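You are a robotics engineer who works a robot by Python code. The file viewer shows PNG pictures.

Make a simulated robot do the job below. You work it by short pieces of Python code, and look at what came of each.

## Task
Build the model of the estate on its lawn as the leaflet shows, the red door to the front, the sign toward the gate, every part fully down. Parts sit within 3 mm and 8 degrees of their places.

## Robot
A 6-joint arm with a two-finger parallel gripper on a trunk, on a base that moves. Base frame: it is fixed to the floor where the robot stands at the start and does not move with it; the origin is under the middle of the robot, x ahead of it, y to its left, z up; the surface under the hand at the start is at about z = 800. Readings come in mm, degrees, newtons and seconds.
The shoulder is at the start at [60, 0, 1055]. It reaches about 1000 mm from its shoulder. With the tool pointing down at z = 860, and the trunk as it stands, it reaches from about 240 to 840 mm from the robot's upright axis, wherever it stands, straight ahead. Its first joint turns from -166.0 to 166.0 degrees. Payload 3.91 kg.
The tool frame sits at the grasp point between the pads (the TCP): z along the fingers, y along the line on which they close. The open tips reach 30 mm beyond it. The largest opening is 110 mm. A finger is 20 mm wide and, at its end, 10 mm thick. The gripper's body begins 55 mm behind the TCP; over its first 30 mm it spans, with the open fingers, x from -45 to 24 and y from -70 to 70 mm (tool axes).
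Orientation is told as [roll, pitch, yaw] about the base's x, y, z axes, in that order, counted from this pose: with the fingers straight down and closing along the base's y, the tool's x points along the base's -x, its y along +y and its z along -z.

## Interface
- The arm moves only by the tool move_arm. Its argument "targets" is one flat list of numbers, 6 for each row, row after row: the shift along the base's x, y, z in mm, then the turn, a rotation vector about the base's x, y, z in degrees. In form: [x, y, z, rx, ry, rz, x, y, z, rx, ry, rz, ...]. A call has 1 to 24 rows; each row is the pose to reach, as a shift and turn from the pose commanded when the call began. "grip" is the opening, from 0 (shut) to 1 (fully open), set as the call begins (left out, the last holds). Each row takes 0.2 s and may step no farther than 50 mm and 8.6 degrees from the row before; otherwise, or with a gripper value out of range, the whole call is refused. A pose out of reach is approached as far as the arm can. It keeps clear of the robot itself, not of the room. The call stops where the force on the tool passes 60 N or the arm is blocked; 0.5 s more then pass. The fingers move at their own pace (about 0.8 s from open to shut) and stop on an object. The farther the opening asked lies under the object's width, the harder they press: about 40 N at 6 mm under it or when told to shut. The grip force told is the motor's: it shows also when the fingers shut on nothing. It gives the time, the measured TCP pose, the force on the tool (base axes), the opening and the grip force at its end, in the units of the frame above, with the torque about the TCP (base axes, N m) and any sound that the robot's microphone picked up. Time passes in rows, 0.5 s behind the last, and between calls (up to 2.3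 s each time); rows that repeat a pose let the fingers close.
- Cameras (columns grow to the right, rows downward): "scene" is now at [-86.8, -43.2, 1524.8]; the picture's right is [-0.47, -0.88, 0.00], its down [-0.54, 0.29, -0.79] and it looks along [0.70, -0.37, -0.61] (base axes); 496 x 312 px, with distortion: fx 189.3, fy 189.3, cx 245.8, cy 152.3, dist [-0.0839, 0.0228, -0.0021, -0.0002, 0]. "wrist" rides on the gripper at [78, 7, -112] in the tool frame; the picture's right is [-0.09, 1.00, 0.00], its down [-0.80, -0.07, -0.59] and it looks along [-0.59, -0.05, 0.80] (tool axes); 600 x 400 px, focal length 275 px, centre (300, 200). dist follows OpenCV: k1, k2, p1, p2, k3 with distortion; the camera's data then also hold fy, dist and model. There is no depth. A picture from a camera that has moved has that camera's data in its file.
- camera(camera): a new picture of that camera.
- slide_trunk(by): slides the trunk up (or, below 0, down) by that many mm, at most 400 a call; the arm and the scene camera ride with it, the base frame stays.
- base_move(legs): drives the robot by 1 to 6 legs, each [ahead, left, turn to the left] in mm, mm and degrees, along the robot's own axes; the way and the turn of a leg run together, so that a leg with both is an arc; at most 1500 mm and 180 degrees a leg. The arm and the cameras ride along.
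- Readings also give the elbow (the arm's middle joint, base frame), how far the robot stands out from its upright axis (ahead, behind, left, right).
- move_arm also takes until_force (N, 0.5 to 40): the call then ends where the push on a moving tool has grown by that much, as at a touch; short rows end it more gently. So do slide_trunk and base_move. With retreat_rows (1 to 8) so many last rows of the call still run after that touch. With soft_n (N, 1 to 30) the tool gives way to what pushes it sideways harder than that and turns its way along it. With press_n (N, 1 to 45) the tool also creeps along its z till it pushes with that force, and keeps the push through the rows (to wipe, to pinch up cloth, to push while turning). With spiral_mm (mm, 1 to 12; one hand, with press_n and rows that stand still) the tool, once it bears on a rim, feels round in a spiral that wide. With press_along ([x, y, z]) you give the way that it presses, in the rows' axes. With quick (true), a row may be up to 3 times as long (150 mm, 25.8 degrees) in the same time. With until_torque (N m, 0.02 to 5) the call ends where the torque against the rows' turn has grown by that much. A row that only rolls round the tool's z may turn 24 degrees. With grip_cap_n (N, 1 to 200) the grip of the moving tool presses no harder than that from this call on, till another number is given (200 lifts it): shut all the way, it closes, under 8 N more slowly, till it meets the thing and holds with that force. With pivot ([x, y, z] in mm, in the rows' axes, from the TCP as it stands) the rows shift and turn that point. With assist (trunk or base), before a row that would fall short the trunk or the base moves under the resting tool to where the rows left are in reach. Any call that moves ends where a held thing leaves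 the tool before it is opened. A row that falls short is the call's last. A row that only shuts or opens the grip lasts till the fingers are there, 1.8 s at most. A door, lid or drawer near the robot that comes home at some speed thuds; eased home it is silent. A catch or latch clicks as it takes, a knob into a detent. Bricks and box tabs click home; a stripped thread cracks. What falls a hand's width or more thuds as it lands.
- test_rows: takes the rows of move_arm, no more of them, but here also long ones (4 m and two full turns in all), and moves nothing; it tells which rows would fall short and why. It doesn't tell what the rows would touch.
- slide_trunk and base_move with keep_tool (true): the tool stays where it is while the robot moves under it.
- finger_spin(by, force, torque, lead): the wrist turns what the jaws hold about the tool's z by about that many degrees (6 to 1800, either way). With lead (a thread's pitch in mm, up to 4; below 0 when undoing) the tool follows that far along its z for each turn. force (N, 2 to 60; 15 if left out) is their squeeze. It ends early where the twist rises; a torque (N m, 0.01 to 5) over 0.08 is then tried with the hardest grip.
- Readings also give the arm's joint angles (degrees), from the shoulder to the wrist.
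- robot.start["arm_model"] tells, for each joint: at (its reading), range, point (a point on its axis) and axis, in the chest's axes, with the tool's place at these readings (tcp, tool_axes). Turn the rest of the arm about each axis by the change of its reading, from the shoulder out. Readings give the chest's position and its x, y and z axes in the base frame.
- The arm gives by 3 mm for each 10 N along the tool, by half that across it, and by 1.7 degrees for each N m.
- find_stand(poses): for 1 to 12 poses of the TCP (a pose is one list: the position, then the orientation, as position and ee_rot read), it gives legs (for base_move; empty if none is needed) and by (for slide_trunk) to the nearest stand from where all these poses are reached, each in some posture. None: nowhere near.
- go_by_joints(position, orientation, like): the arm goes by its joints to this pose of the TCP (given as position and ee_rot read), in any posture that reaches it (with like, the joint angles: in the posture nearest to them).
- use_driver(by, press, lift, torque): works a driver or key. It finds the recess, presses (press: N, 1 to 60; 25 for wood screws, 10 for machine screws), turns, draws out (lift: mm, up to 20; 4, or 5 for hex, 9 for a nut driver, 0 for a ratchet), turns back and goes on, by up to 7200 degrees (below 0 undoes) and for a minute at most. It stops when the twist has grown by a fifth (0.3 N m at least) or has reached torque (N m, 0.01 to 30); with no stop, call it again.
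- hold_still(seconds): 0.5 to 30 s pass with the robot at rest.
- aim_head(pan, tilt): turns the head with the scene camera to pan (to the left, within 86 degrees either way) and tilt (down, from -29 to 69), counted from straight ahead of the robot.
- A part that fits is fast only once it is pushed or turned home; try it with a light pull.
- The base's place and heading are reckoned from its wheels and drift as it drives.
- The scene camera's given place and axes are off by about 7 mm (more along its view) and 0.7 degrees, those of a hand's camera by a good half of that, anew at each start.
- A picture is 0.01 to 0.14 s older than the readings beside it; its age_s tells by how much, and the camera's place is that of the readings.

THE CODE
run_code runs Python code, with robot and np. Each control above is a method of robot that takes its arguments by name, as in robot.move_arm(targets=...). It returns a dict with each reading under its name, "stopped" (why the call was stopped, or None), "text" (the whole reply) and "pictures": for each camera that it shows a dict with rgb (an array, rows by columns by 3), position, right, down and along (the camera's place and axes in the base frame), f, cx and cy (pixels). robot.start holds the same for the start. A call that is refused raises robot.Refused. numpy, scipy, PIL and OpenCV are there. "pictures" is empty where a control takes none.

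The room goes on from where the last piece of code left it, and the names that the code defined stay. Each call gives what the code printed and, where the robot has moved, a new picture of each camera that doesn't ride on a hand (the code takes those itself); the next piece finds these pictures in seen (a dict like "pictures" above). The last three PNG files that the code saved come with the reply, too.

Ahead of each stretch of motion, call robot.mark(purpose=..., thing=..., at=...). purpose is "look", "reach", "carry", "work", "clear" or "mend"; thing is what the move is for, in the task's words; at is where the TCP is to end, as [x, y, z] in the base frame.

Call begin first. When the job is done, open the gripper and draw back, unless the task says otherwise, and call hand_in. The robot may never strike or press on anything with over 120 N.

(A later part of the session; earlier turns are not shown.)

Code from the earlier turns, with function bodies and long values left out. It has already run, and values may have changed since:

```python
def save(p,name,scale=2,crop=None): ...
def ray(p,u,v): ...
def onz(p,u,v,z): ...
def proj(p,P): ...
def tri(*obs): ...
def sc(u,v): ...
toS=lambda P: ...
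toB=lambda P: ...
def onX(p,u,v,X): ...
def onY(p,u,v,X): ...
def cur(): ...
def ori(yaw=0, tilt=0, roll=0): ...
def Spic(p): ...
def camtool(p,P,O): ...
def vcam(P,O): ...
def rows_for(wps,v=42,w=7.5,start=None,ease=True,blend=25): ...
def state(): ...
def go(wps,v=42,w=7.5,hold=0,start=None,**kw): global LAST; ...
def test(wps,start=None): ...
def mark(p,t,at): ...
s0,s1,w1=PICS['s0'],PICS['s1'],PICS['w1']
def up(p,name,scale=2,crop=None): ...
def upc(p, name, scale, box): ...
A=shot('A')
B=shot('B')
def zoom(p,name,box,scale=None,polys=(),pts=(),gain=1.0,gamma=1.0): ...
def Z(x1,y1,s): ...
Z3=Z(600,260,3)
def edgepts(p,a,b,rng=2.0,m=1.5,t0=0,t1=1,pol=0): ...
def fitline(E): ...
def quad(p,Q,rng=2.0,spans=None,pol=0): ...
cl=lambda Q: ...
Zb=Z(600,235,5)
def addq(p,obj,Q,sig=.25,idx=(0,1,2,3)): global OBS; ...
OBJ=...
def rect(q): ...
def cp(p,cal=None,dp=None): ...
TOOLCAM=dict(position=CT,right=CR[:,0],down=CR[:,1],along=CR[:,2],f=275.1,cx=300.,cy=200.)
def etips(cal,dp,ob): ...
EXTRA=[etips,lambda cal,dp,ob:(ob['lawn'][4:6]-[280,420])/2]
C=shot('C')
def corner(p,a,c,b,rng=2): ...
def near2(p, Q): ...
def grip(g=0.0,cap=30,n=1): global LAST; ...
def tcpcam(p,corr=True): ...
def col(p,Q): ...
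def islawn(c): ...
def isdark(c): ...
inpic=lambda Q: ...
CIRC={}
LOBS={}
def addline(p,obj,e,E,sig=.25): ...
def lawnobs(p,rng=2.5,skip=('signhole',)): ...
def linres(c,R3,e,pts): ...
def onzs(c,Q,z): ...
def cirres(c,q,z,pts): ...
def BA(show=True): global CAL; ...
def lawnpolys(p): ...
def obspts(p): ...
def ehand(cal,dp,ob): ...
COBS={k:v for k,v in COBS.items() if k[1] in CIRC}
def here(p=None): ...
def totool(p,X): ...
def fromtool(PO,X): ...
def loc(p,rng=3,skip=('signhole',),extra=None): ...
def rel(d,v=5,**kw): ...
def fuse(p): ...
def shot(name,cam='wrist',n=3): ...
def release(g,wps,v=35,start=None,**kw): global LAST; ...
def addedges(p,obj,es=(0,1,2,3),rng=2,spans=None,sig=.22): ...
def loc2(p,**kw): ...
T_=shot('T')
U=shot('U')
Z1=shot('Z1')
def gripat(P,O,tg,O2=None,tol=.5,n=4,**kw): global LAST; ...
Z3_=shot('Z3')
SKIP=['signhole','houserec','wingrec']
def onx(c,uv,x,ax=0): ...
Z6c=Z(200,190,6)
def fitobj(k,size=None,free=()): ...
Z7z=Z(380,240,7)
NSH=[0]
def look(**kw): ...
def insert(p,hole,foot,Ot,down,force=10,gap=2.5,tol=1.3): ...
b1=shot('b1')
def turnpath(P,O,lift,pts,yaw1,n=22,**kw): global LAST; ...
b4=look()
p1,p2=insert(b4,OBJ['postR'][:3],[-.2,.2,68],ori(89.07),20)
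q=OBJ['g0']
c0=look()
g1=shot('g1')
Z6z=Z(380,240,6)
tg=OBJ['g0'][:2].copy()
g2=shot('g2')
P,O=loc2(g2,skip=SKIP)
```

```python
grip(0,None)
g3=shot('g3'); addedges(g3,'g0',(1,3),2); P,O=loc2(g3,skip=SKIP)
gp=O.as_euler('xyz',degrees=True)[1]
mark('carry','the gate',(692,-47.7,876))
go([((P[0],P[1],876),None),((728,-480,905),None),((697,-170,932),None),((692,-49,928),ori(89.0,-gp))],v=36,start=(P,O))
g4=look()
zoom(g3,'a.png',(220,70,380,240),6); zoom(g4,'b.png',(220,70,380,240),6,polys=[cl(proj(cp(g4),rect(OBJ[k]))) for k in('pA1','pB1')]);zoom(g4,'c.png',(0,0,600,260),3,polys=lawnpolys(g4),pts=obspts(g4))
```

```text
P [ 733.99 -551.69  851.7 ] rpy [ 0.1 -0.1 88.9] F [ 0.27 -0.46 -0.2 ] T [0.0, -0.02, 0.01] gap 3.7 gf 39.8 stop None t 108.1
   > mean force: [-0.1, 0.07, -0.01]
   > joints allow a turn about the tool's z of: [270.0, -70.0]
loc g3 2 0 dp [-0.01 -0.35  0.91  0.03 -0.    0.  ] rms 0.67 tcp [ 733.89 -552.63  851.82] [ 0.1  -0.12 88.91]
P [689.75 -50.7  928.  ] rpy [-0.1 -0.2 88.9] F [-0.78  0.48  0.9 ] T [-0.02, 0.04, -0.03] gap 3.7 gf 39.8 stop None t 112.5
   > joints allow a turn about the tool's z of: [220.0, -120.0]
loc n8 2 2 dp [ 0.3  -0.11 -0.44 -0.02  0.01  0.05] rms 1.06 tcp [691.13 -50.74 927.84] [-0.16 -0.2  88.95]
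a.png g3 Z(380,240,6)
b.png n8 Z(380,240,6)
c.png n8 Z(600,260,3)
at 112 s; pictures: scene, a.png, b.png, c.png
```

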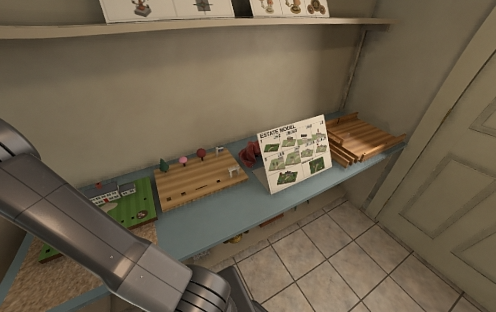

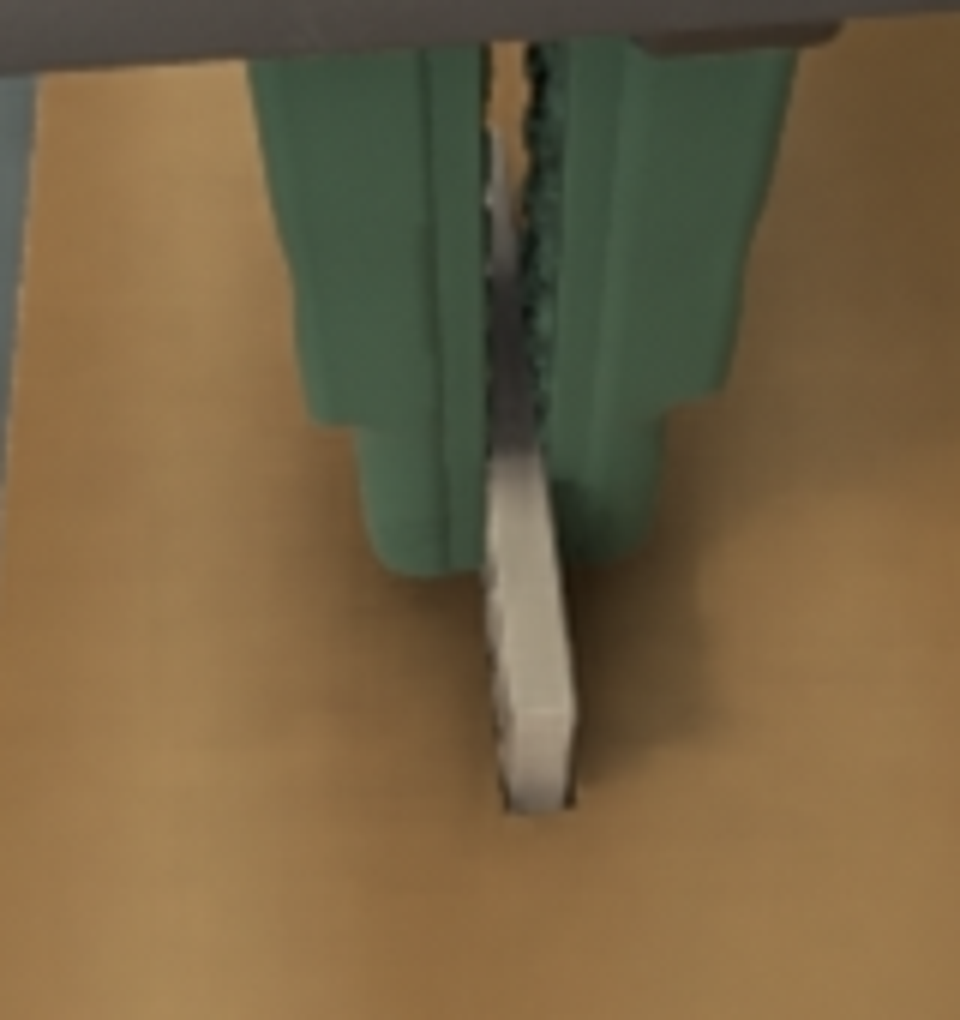

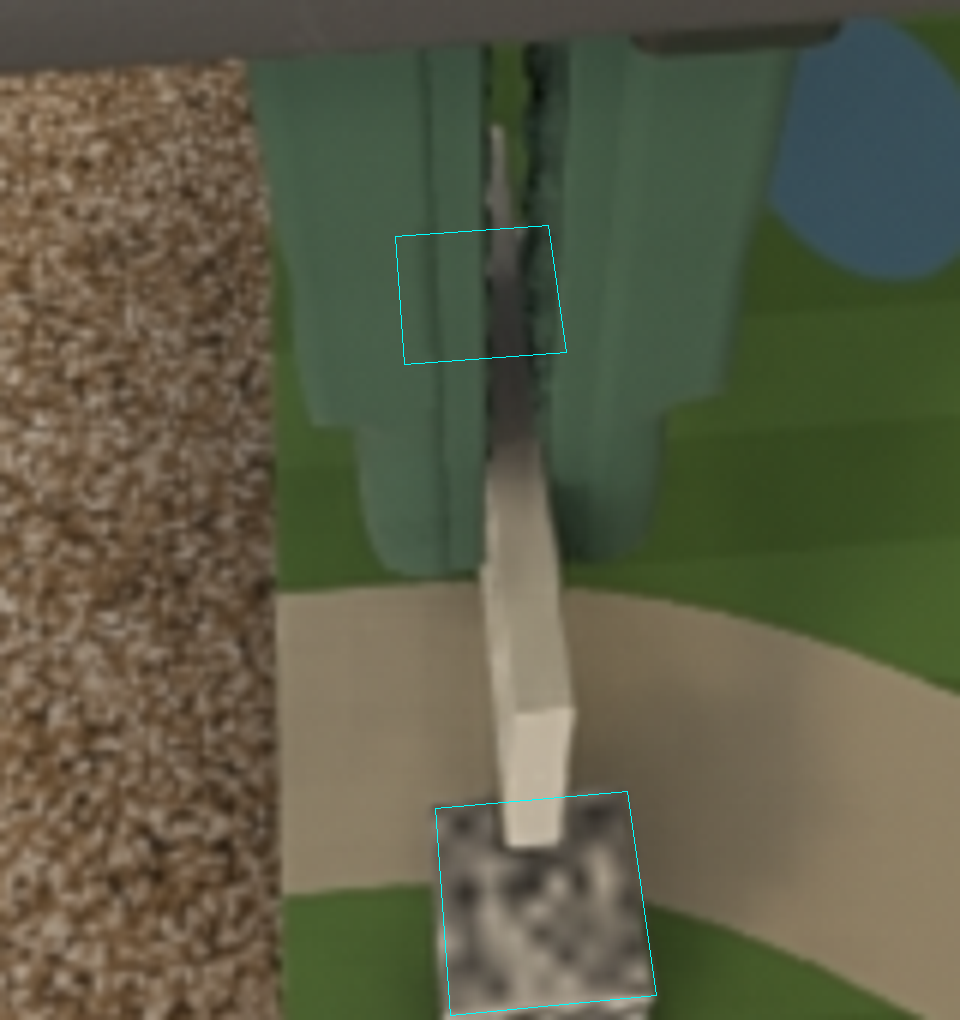

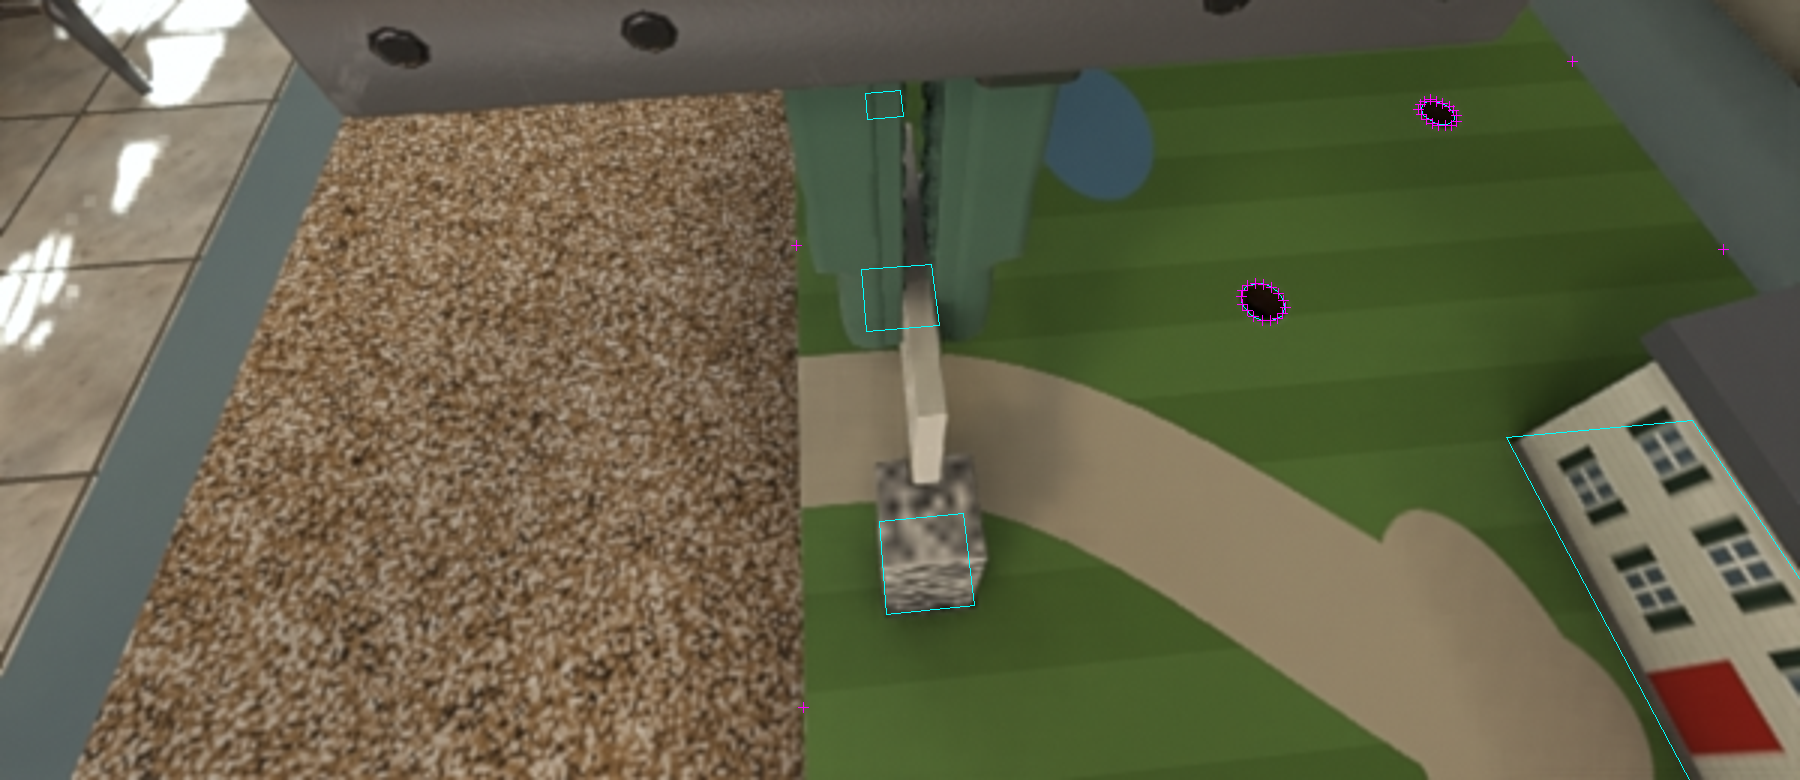

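```python
addq(g4,'pB1',Z6z((431,808),(445,1017),(652,997),(625,791)),.3)
EXTRA.append(lambda cal,dp,ob:np.r_[(ob['pA1'][2]-ob['pB1'][2])/.5,(ob['pB1'][2]-ob['lawn'][2]-45.8)/.6])
# thin out old pictures to keep the fit quick
for D_ in (LOBS,COBS):
    for k in [k for k in D_ if k[0] in('G','R','X','W','Z5','Z6','n2','n6')]: del D_[k]
BA(False); tc=cp(TOOLCAM)
for k in('pA1','pB1','postL','postR','g0'): print(k,OBJ[k])
print(CIRC)
ge=quad(g4,Z6z((513,712),(574,707),(561,843),(506,847)),1.2)
print('top',onzs(tc,ge[:2],14.2)[0],'far',onzs(tc,Z6z((503,124)),14.2)[0])
print('bot',[onx(tc,q,30.7) for q in ge[2:]], totool(g3,OBJ['g0'][:3]))
print(tcpcam(g4)[0],tcpcam(g4)[1].as_euler('xyz',degrees=True))
```

```text
cal [-1.27  1.4  -0.84 -0.31 -0.04 -0.06] sd [0.21 0.16 0.66 0.04 0.05 0.05] rms 0.5978687729815388
pA1 [692.45 -11.24 870.69  -0.82  19.57  19.21]
pB1 [690.79 -83.41 870.61  -1.16  19.71  19.43]
postL [692.22 -11.33 824.66  -0.9   20.87  20.46]
postR [691.03 -83.62 824.7   -0.91  20.65  20.66]
g0 [ 734.29 -553.25  837.28   -0.94    5.1    59.93]
{'firhole': array([ 782.4 , -294.17,    6.22]), 'pinkhole': array([797.08, -24.19,   6.09]), 'redhole': array([882.86,  39.42,   5.89])}
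top [[30.63  3.66 14.2 ]
 [30.17 -2.41 14.2 ]] far [[-29.6   -2.51  14.2 ]]
bot [array([30.7 , -2.36, 48.95]), array([30.7 ,  2.68, 47.59])] [[ 0.78 -0.44 14.43]]
[691.02 -50.34 927.78] [-0.1  -0.19 88.93]
at 112 s; pictures: none, as the robot has not moved
```

```python
def look(objs=(),**kw):
    NSH[0]+=1; p=shot('n%d'%NSH[0]); loc(p,skip=SKIP,**kw)
    if LOOKOBJ:
        for k,es in LOOKOBJ: addedges(p,k,es,1.5)
        loc(p,skip=SKIP,**kw)
    return p
LOOKOBJ=[('pB1',(2,))]
hole=(OBJ['pA1'][:3]+OBJ['pB1'][:3])/2
p1,p2=insert(g4,hole,[.4,.1,48.5],ori(88.85,.12),51,force=8)
zoom(p1,'a.png',(220,60,380,200),7,polys=[cl(proj(cp(p1),rect(OBJ[k]))) for k in('pB1',)])
if p2: zoom(p2,'b.png',(220,70,380,240),6,polys=[cl(proj(cp(p2),rect(OBJ[k]))) for k in('pB1',)])
```

```text
tcp at touch [691.73 -47.03 919.15]
P [691.97 -47.42 922.  ] rpy [ 0.  -0.2 88.9] F [-0.45  0.94  0.1 ] T [0.01, -0.02, -0.01] gap 3.7 gf 40.1 stop None t 113.1
   > joints allow a turn about the tool's z of: [220.0, -120.0]
loc n9 2 2 dp [-0.22 -0.64  0.29 -0.06  0.01 -0.01] rms 0.38 tcp [692.12 -47.49 921.75] [-0.04 -0.15 88.86]
loc n9 3 2 dp [-0.22 -0.63  0.29 -0.06  0.01 -0.01] rms 0.39 tcp [692.11 -47.48 921.75] [-0.04 -0.15 88.86]
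foot err [ 0.43 -0.43  2.59]
P [692.3  -45.04 879.2 ] rpy [ 0.  -0.2 88.9] F [-0.29  0.56  1.4 ] T [-0.03, 0.04, 0.01] gap 3.7 gf 39.8 stop stopped in row 12: the force on the tool changed by as much as was asked; the commanded pose now lies on the row's line, as far along as the tool got t 116.1
   > joints allow a turn about the tool's z of: [220.0, -120.0]
   > stopped in row 12: the force on the tool changed by as much as was asked; the commanded pose now lies on the row's line, as far along as the tool got
loc n10 1 2 dp [ 0.18 -0.22 -0.16 -0.06  0.06  0.04] rms 0.44 tcp [692.96 -45.66 878.72] [-0.   -0.18 88.92]
loc n10 2 2 dp [-0.44 -0.2  -0.13 -0.07 -0.03 -0.02] rms 0.72 tcp [692.59 -45.66 878.76] [-0.09 -0.17 88.86]
foot now [  0.95   1.4  -40.4 ]
a.png n9 Z(380,200,7)
b.png n10 Z(380,240,6)
at 116 s; pictures: scene, a.png, b.png
```

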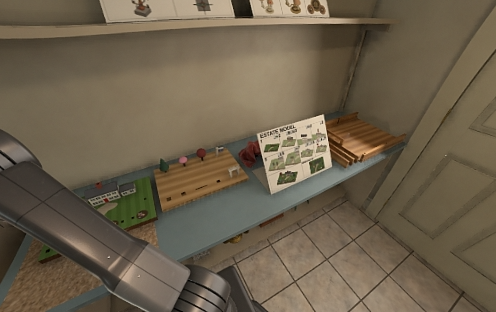

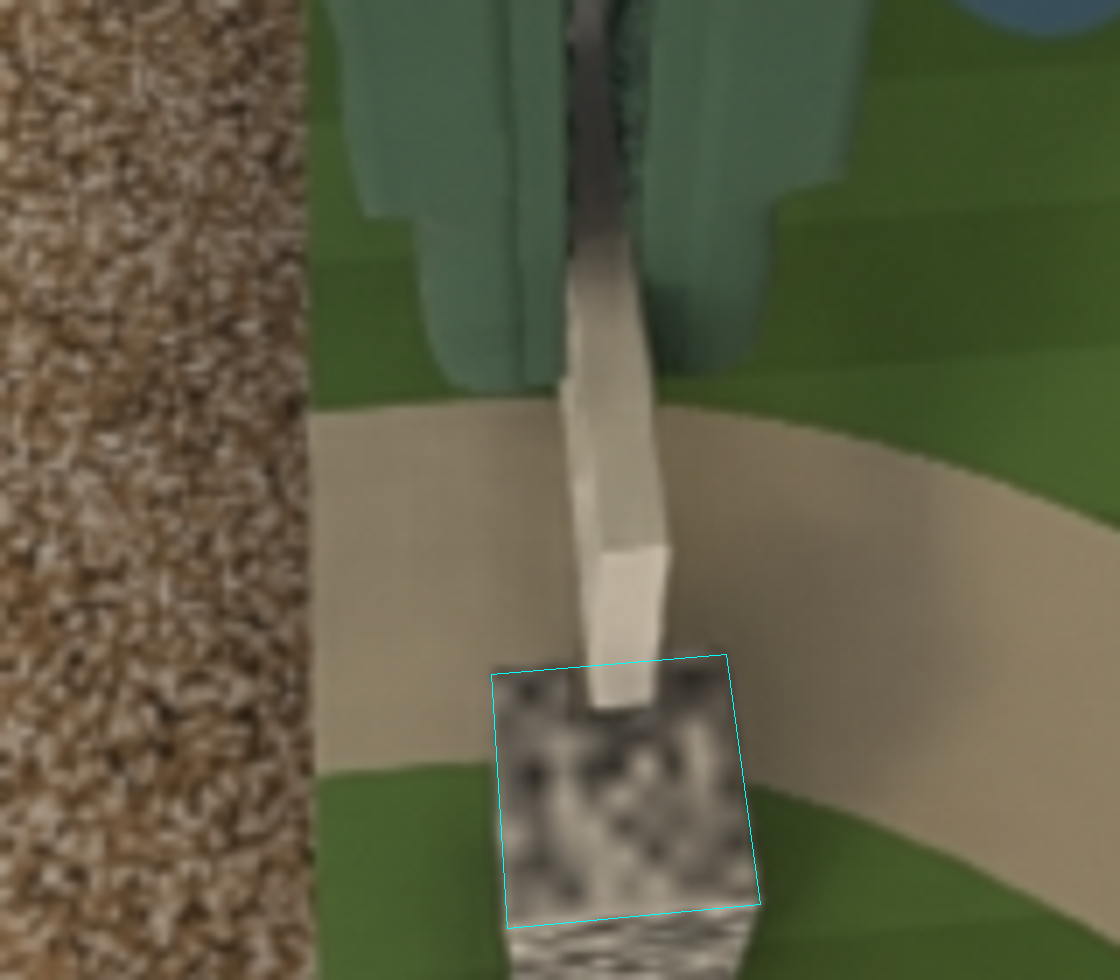

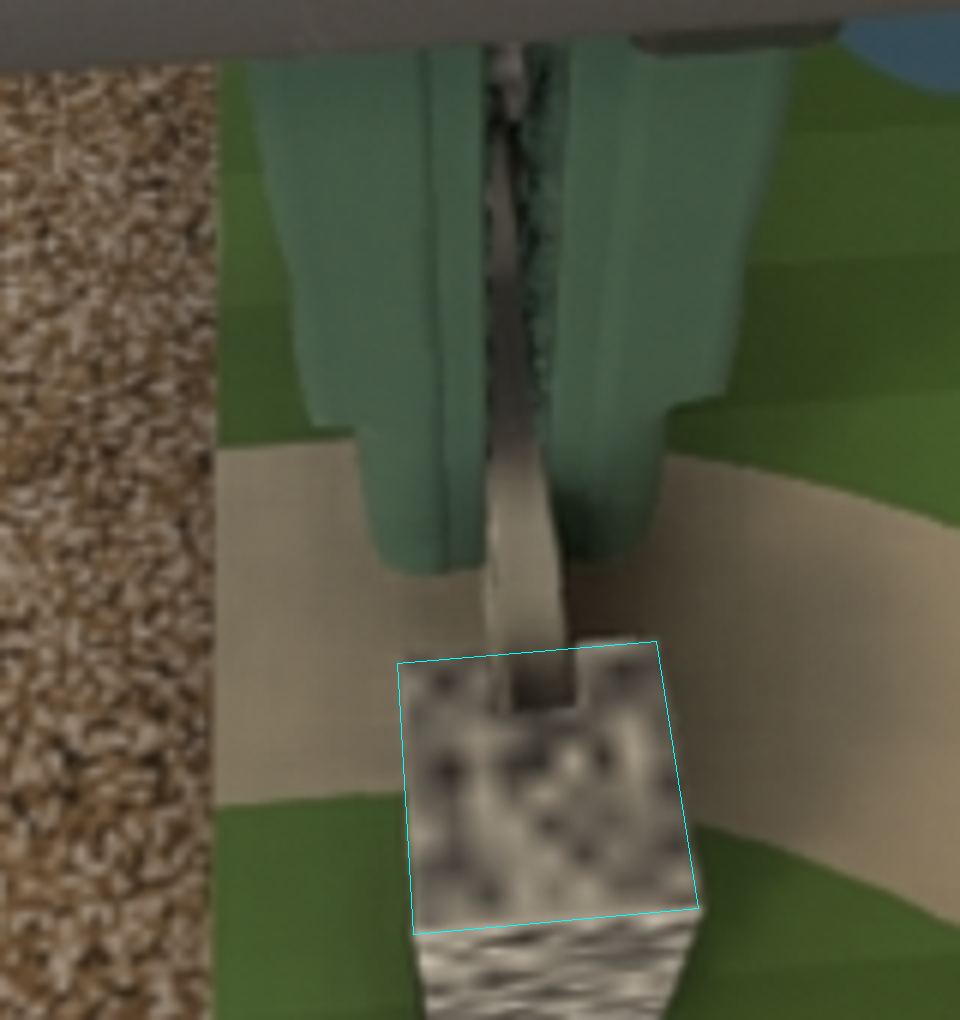

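```python
print('near leg',onzs(cp(Z3_),Z(400,240,6)((538,203),(631,197)),816.3)[0],onzs(cp(Z1),Z3((873,211),(917,208)),816.3)[0])
P,O=here(p2); LOOKOBJ=[]
mark('clear','the gate',(P[0],P[1],918))
release(30,[((P[0],P[1],918),None)],start=(P,O))
d0=look()
mark('reach','the pergola',(731.5,-733.5,880))
go([((715,-450,935),ori(25)),((731,-690,930),ori(-1)),((731.5,-733.5,912),ori(-0.95))],start=here(d0),v=46,w=8)
d1=shot('d1')
zoom(d0,'a.png',(200,50,400,240),5)
zoom(d1,'b.png',(200,90,400,240),7)
```

```text
near leg [[ 738.16 -706.08  816.3 ]
 [ 725.32 -705.78  816.3 ]] [[ 738.63 -706.76  816.3 ]
 [ 725.26 -706.43  816.3 ]]
P [693.34 -46.49 918.1 ] rpy [ 0.  -0.2 88.9] F [0.76 0.32 0.  ] T [0.0, 0.03, -0.01] gap 29.9 gf 0.0 stop None t 117.7
   > joints allow a turn about the tool's z of: [220.0, -120.0]
loc n11 2 2 dp [ 0.05  0.47 -0.13 -0.    0.02  0.06] rms 0.40 tcp [693.82 -46.64 917.62] [-0.   -0.15 88.9 ]
P [ 730.07 -733.48  912.5 ] rpy [ 0.  -0.2 -0.5] F [-0.05 -0.31 -0.3 ] T [0.0, 0.01, 0.01] gap 29.9 gf 0.1 stop None t 121.9
   > joints allow a turn about the tool's z of: [190.0, -140.0]
a.png n11 Z(400,240,5)
b.png d1 Z(400,240,7)
at 122 s; pictures: scene, a.png, b.png
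```

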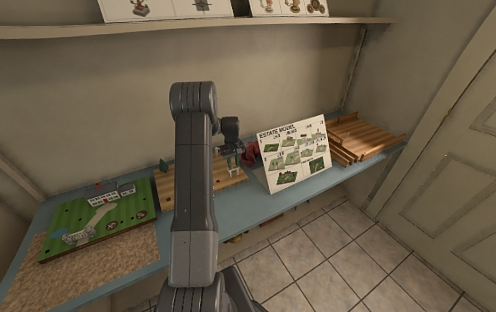

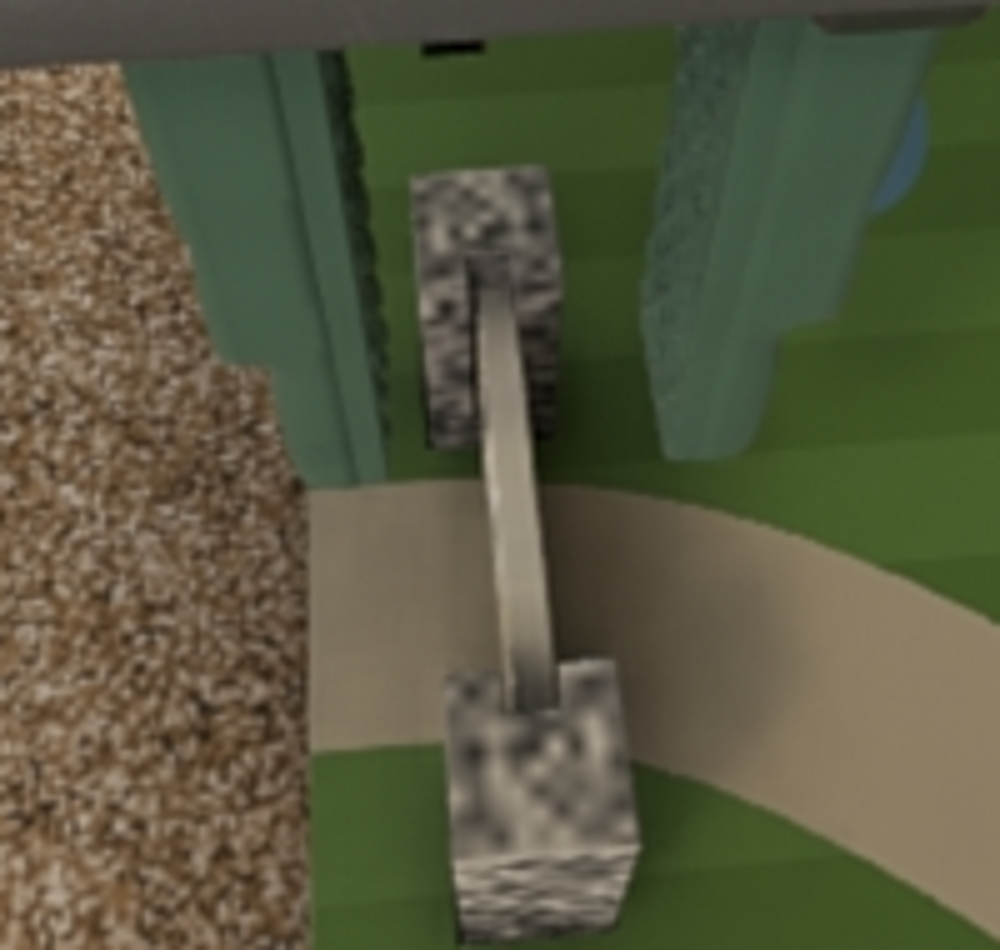

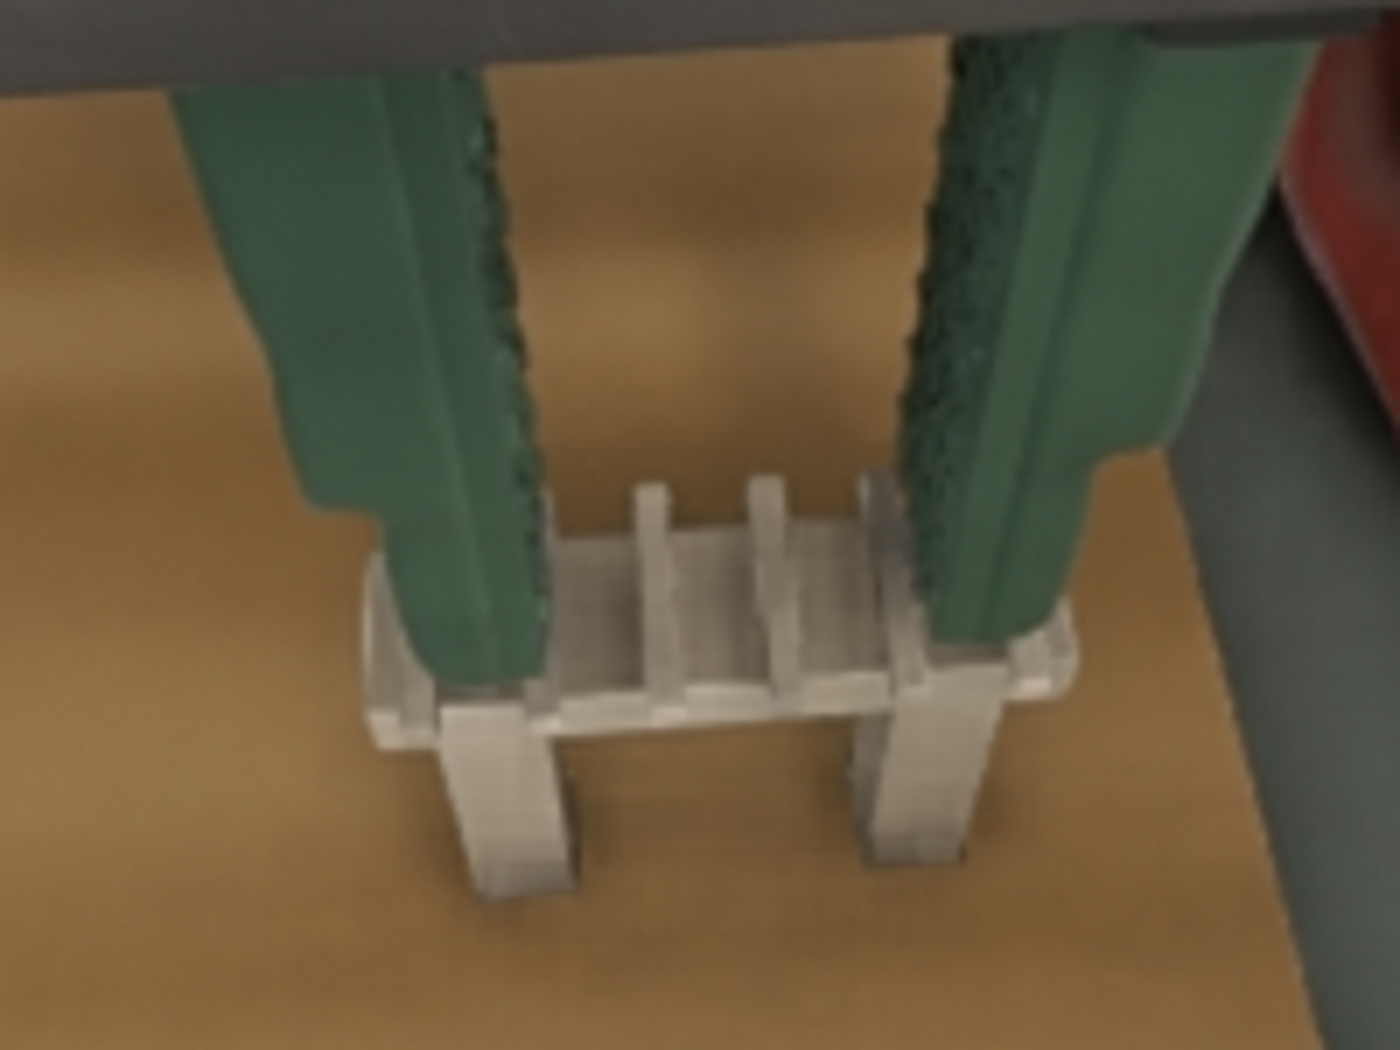

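```python
Z7w=Z(400,240,7); c=cp(d1)
so=onzs(c,Z7w((474,903),(583,893),(864,870),(965,864)),816.3)[0]; print(so)
print('beam',onzs(c,Z7w((365,712),(1079,661)),866)[0])
print('signhole',onzs(cp(d0),Z(400,240,5)((422,56),(485,52)),824.7)[0],onzs(cp(w1),Zb((26,801),(0,848)),824.7)[0])
tg=np.array([so[:,0].mean()+6.5,so[:,1].mean()-.1]); print(tg)
P,O=here(d1); rv=toB((ori(-.95)*O.inv()).as_rotvec(degrees=True))
rows=[np.r_[toB(np.r_[(tg-P[:2])*min(1,(i+1)/4),z-P[2]]),rv*min(1,(i+1)/4)] for i,z in enumerate([911,909.5,908,906,903,894,883,877])]
LAST=robot.move_arm(targets=[float(x) for x in np.ravel(rows)],grip=80/110); state()
d2=shot('d2'); zoom(d2,'b.png',(200,90,400,240),7)
```

```text
[[ 724.86 -706.05  816.3 ]
 [ 724.81 -717.76  816.3 ]
 [ 724.37 -748.21  816.3 ]
 [ 723.96 -759.2   816.3 ]]
beam [[ 725.03 -701.54  866.  ]
 [ 723.73 -763.98  866.  ]]
signhole [[687.    64.61 824.7 ]
 [699.64  64.3  824.7 ]] [[699.58  64.93 824.7 ]
 [687.92  65.55 824.7 ]]
[ 731.  -732.9]
P [ 729.52 -732.56  877.5 ] rpy [ 0.1  0.1 -1. ] F [-0.77 -0.22  0.9 ] T [0.01, -0.01, -0.03] gap 80.1 gf 0.1 stop None t 123.9
   > joints allow a turn about the tool's z of: [190.0, -140.0]
b.png d2 Z(400,240,7)
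at 124 s; pictures: scene, b.png
```

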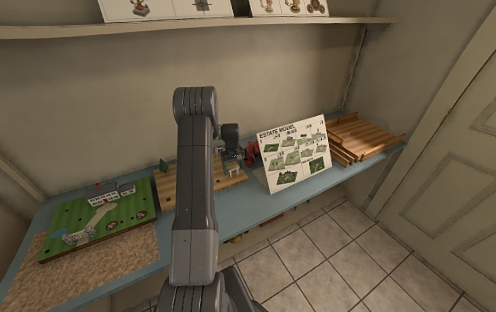

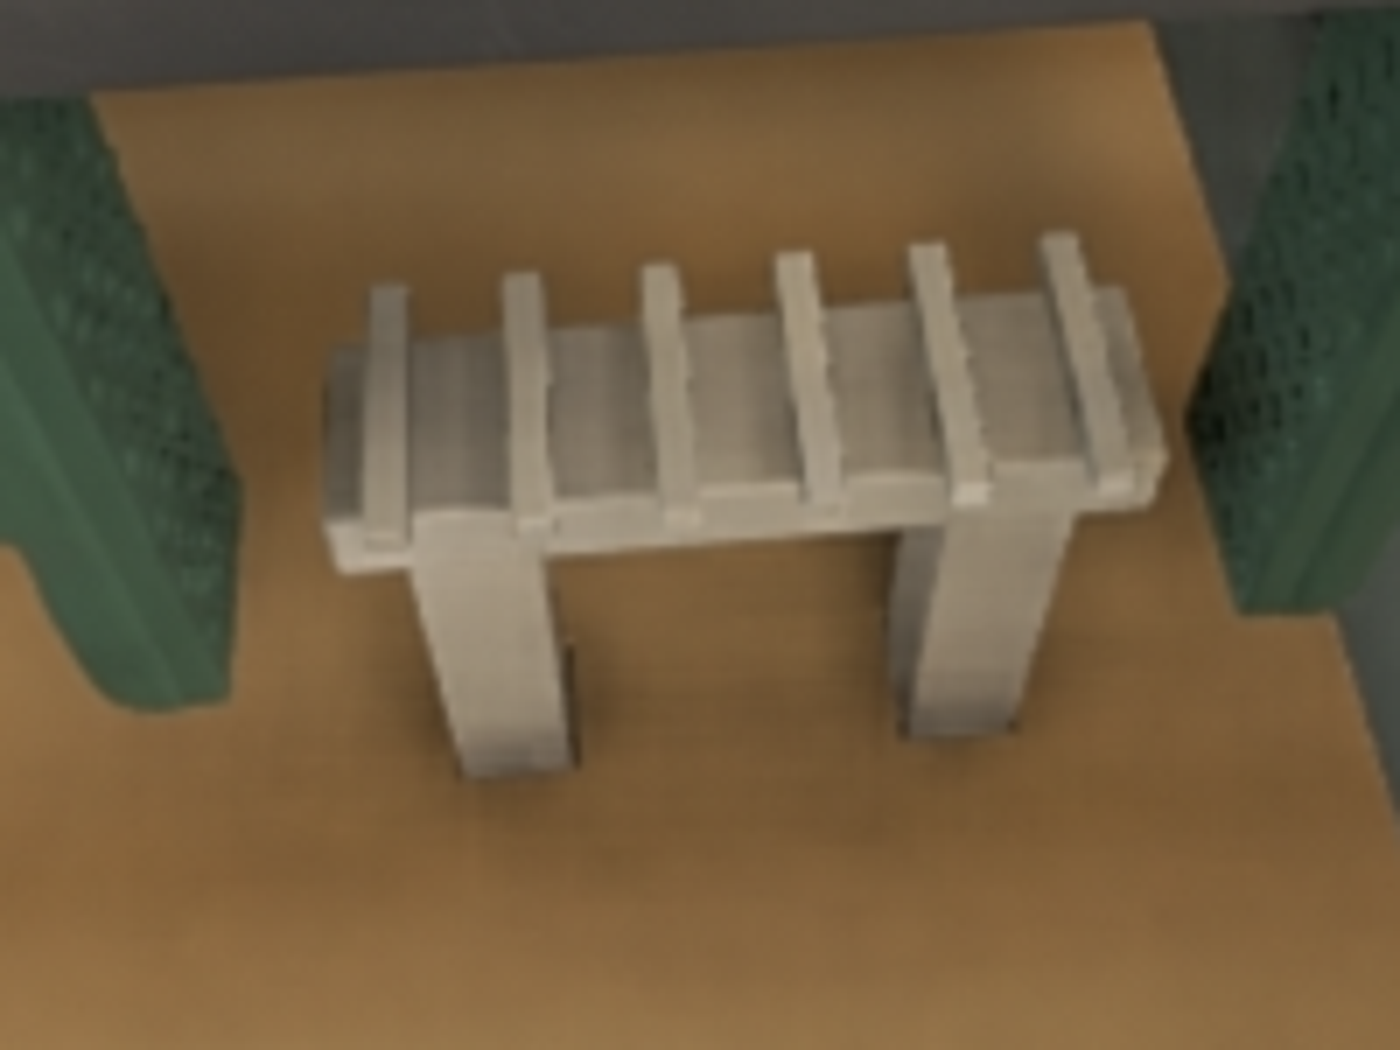

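```python
P,O=here(d2); tc=cp(TOOLCAM)
so=onzs(tc,Z7w((459,781),(581,770),(899,743),(1019,733)),P[2]-816.3)[0]; print(so)
bm=onzs(tc,Z7w((323,521),(1166,451),(1122,285),(330,346)),P[2]-867)[0]; print(bm,bm.mean(0))
tg=fromtool((P,O),[0,bm[:,1].mean(),0])[0][:2]
gripat(P,O,tg,tol=.6)
d3=shot('d3'); P,O=here(d3)
hole=(OBJ['pergL'][:3]+OBJ['pergR'][:3])/2
mark('carry','the pergola',(hole[0],hole[1],886))
go([((P[0],P[1],902),None),((727,-680,914),None),((hole[0]-2,hole[1],911),ori(-0.92))],v=36,start=(P,O))
d4=look()
zoom(d3,'a.png',(200,90,400,240),7); zoom(d4,'b.png',(200,90,400,240),7,polys=lawnpolys(d4),pts=obspts(d4));zoom(d4,'c.png',(0,0,600,260),3,polys=lawnpolys(d4),pts=obspts(d4))
```

```text
[[  5.55  25.73  61.69]
 [  5.48  14.3   61.69]
 [  5.46 -15.81  61.69]
 [  5.47 -27.29  61.69]]
[[  5.96  30.14  10.99]
 [  5.58 -31.73  10.99]
 [ -9.68 -31.77  10.99]
 [ -9.42  30.07  10.99]] [-1.89 -0.82 10.99]
P [ 730.21 -733.76  877.8 ] rpy [ 0.2  0.2 -1. ] F [ 0.91 -0.67 -0.4 ] T [0.02, 0.01, 0.0] gap 60.6 gf 39.6 stop None t 125.5
   > mean force: [0.17, 0.18, 0.68]
   > joints allow a turn about the tool's z of: [190.0, -140.0]
P [ 695.35 -213.19  909.3 ] rpy [ 0.   0.1 -1. ] F [ 0.3   0.65 -0.8 ] T [0.0, -0.02, -0.02] gap 60.6 gf 40.4 stop None t 130.0
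   > joints allow a turn about the tool's z of: [140.0, -200.0]
loc n12 4 1 dp [ 0.48 -0.15  0.54  0.01 -0.06  0.01] rms 0.47 tcp [ 696.13 -213.78  910.51] [-0.04  0.1  -1.07]
a.png d3 Z(400,240,7)
b.png n12 Z(400,240,7)
c.png n12 Z(600,260,3)
at 130 s; pictures: scene, a.png, b.png, c.png
```

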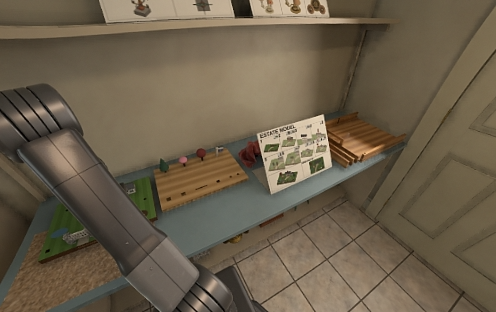

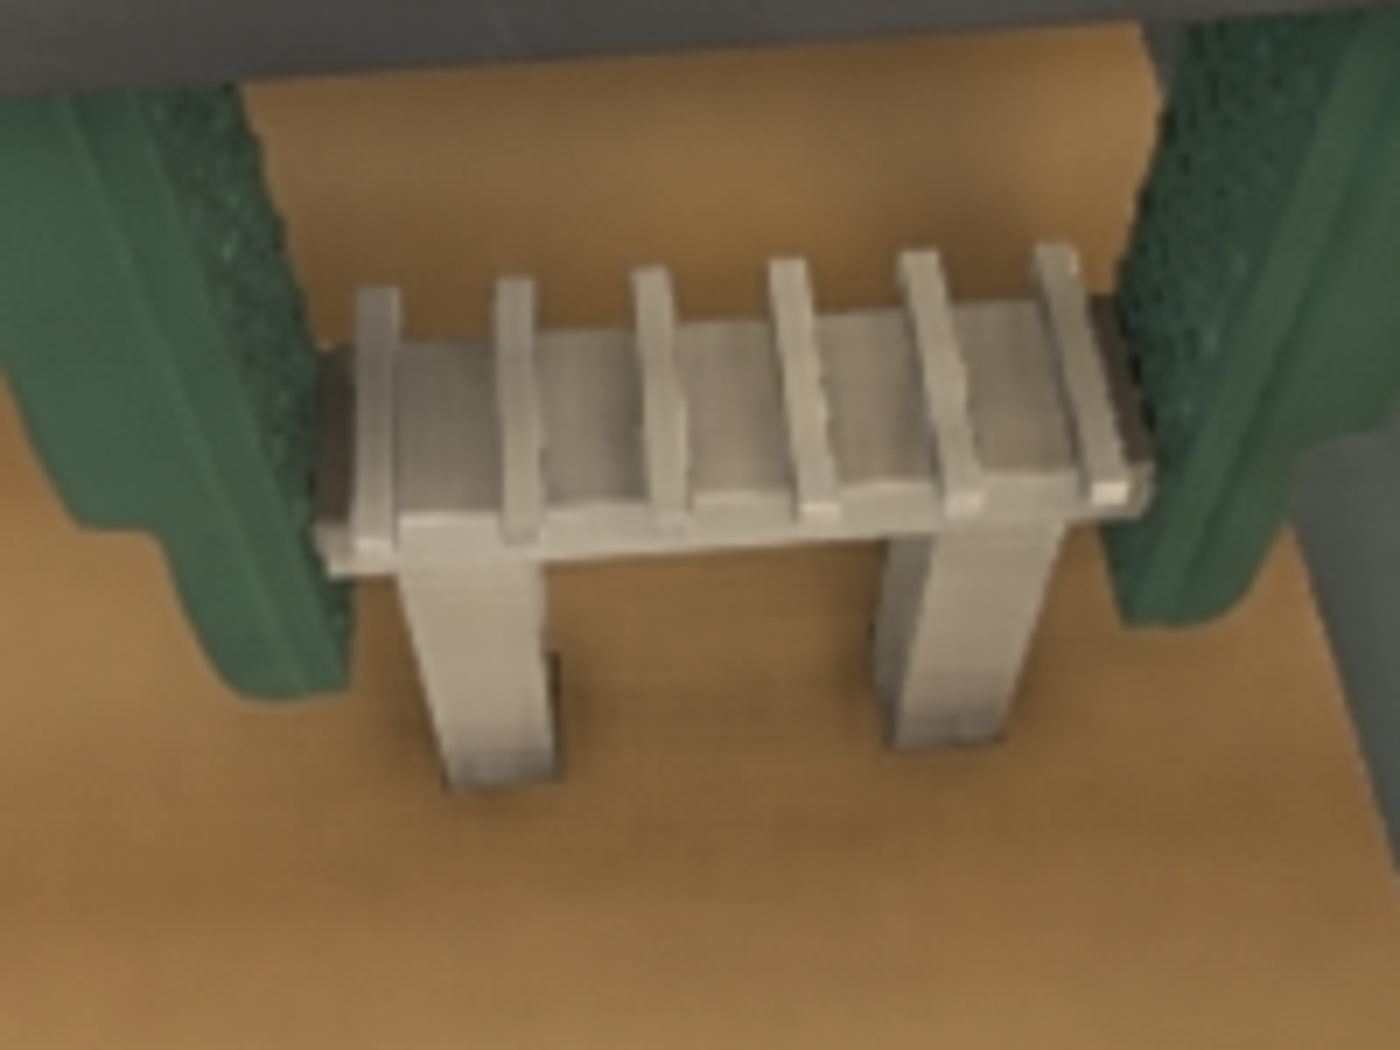

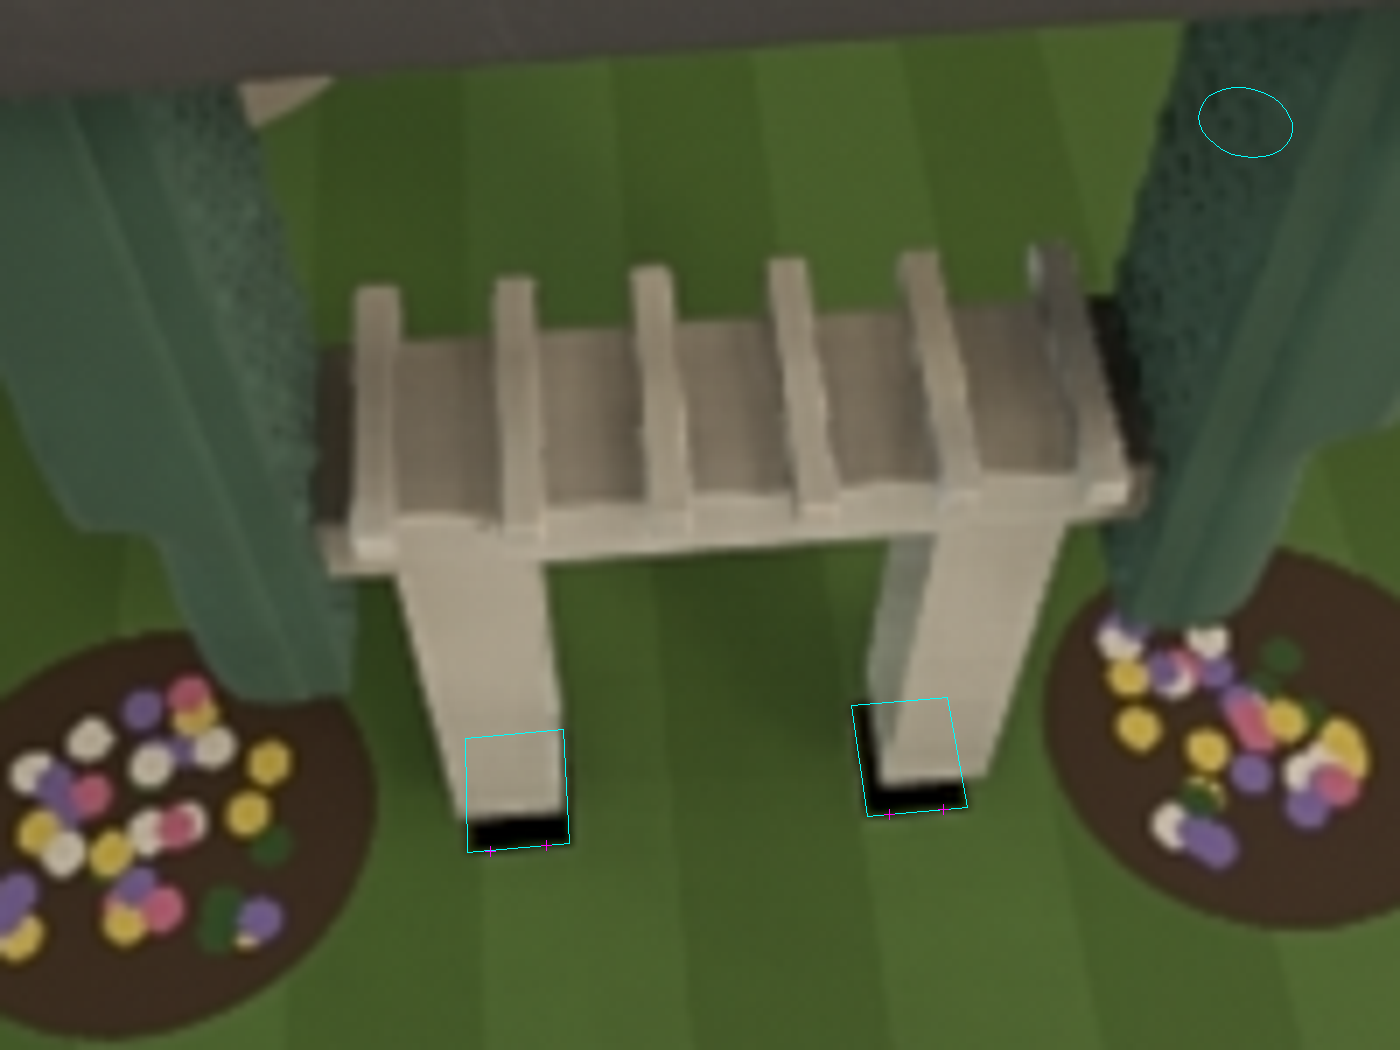

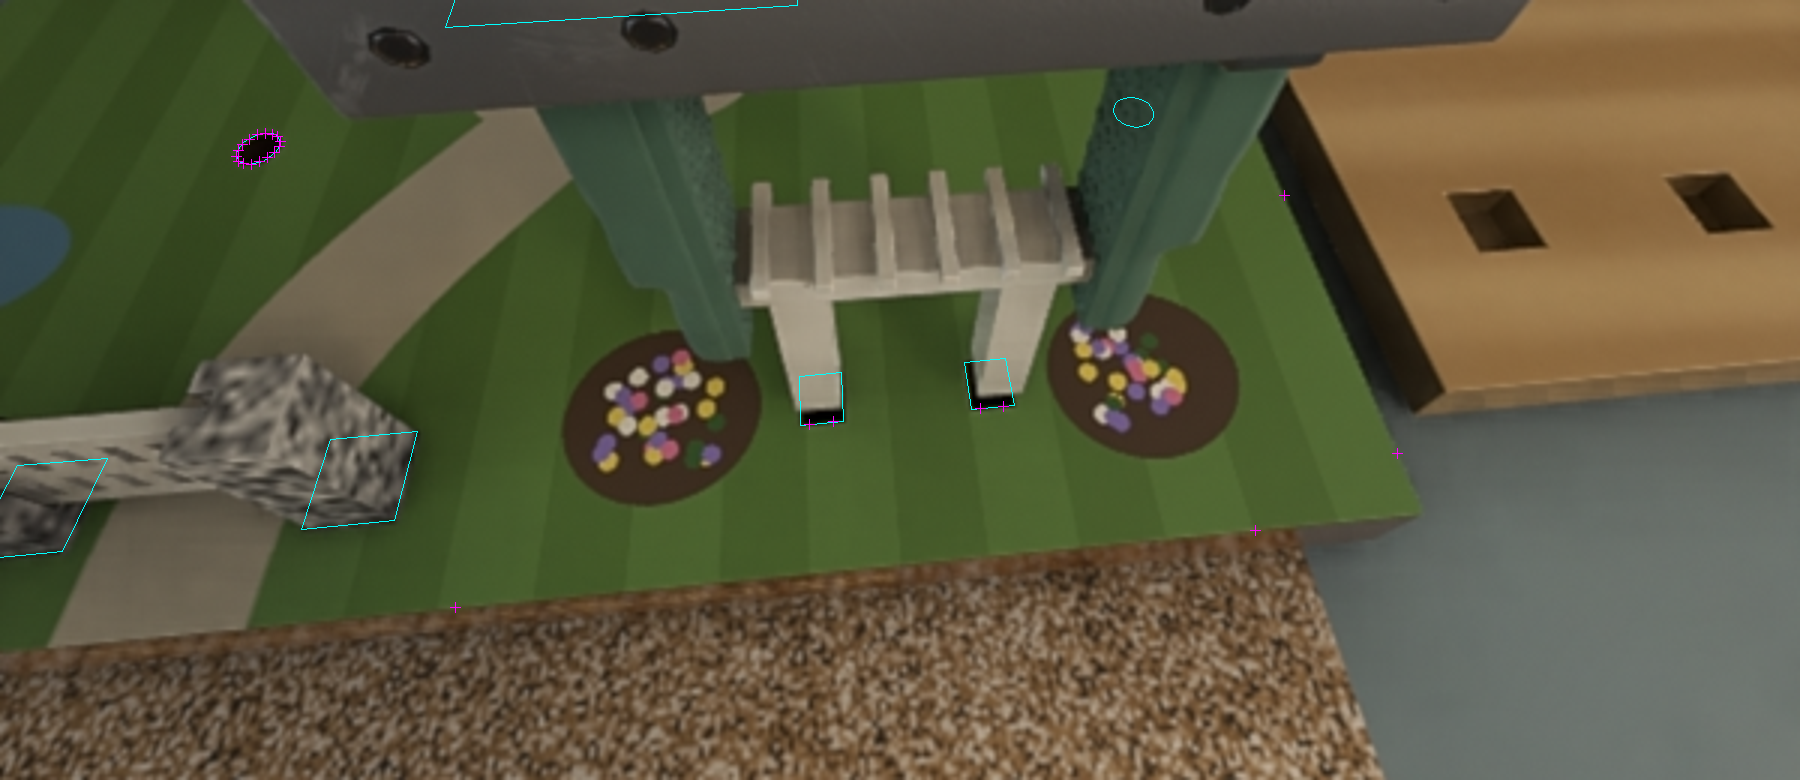

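```python
zs=tcpcam(d3)[0][2]-816.3
so=onzs(tc,Z7w((441,791),(564,781),(560,652),(886,753),(1003,743)),zs)[0]; print(zs,so)
a,b=near2(d4,Z7w((400,590),(458,822),(564,814),(545,580))); c_,d_=near2(d4,Z7w((930,560),(880,783),(987,775),(1060,540)))
ft=np.array([a,b,Z7w((880,783))[0],d_])
for dz in (zs+11,zs+12,zs+13): t=onzs(tc,ft,dz)[0]; print(dz,t[:,:2].ravel(),t.mean(0))
```

```text
61.75359471059289 [[  6.35  27.43  61.75]
 [  6.39  15.94  61.75]
 [ -6.78  15.76  61.75]
 [  6.31 -14.45  61.75]
 [  6.3  -25.62  61.75]]
72.75359471059289 [  4.99  26.94   5.12  16.46   4.88 -14.85   5.1  -25.41] [ 5.02  0.78 72.75]
73.75359471059289 [  4.6   27.04   4.73  16.51   4.49 -14.98   4.71 -25.59] [ 4.63  0.74 73.75]
74.75359471059289 [  4.21  27.14   4.34  16.55   4.1  -15.1    4.32 -25.78] [ 4.24  0.7  74.75]
at 130 s; pictures: none, as the robot has not moved
```

```python
print(onzs(tc,Z7w((868,672)),72.5)[0])
addq(d4,'pergL',Z7w((467,854),(570,845),(0,0),(0,0)),.3,(0,1)); addq(d4,'pergR',Z7w((865,817),(969,808),(0,0),(852,705)),.3,(0,1,3)); loc(d4,skip=SKIP)
p1,p2=insert(d4,hole,[-.8,.7,73.5],ori(-0.92),19)
zoom(p1,'a.png',(200,90,400,240),7,polys=lawnpolys(p1))
if p2: zoom(p2,'b.png',(200,90,400,240),7,polys=lawnpolys(p2))
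# the sign, from earlier pictures
OBJ['sg0']=np.array([929,-717,880,-.9,12,12.])
addq(T_,'sg0',Z3((210,234),(240,187),(177,191),(150,237)),.5,(0,2,3)); addq(Z1,'sg0',Z3((88,118),(0,0),(58,87),(33,122)),.5,(0,2,3)); fitobj('sg0',(12,12))
print('sign foot',onzs(cp(T_),Z3((302,378),(354,372),(367,329)),816.3)[0],onzs(cp(U),Z3((157,261),(220,254),(242,206)),816.3)[0])
print('arm end',tri((cp(T_),*Z3((297,107))[0]),(cp(Z1),*Z3((178,24))[0])),'board',tri((cp(T_),*Z3((343,179))[0]),(cp(Z1),*Z3((227,97))[0])))
```

```text
[[ -6.93 -15.27  72.5 ]]
loc n12 4 1 dp [ 0.48 -0.21  0.51  0.02 -0.06  0.01] rms 0.48 tcp [ 696.13 -213.82  910.48] [-0.03  0.1  -1.07]
tcp at touch [ 698.02 -213.52  898.22]
P [ 698.51 -211.99  900.5 ] rpy [-0.3 -0.2 -1. ] F [-0.28 -0.15 -0.5 ] T [0.03, 0.0, -0.02] gap 60.6 gf 39.8 stop None t 130.9
   > joints allow a turn about the tool's z of: [140.0, -200.0]
loc n13 3 1 dp [ 0.29  0.21  0.24  0.03 -0.03  0.04] rms 0.39 tcp [ 698.25 -212.28  900.68] [-0.3  -0.21 -1.05]
foot err [0.49 0.85 2.46]
P [ 699.22 -214.61  885.9 ] rpy [-0.1  0.3 -1. ] F [ 0.51 -0.02  0.5 ] T [0.02, -0.01, 0.02] gap 60.6 gf 39.8 stop stopped in row 6: the force on the tool changed by as much as was asked; the commanded pose now lies on the row's line, as far along as the tool got t 132.6
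   > joints allow a turn about the tool's z of: [140.0, -200.0]
   > stopped in row 6: the force on the tool changed by as much as was asked; the commanded pose now lies on the row's line, as far along as the tool got
loc n14 2 1 dp [-0.09  0.29  0.18  0.04  0.    0.03] rms 0.44 tcp [ 699.01 -213.73  886.72] [-0.12  0.33 -1.03]
foot now [  0.56  -0.36 -11.51]
a.png n13 Z(400,240,7)
b.png n14 Z(400,240,7)
sg0 [ 932.53 -722.1   872.     -0.83   12.03   11.93] rms 0.53
sign foot [[ 937.87 -709.28  816.3 ]
 [ 925.17 -709.64  816.3 ]
 [ 925.26 -721.74  816.3 ]] [[ 934.97 -708.33  816.3 ]
 [ 922.89 -708.65  816.3 ]
 [ 922.83 -720.6   816.3 ]]
arm end (array([ 928.55, -759.12,  862.82]), array([0.02, 0.02])) board (array([ 932.93, -758.39,  834.1 ]), array([0.42, 0.42]))
at 133 s; pictures: scene, a.png, b.png
```

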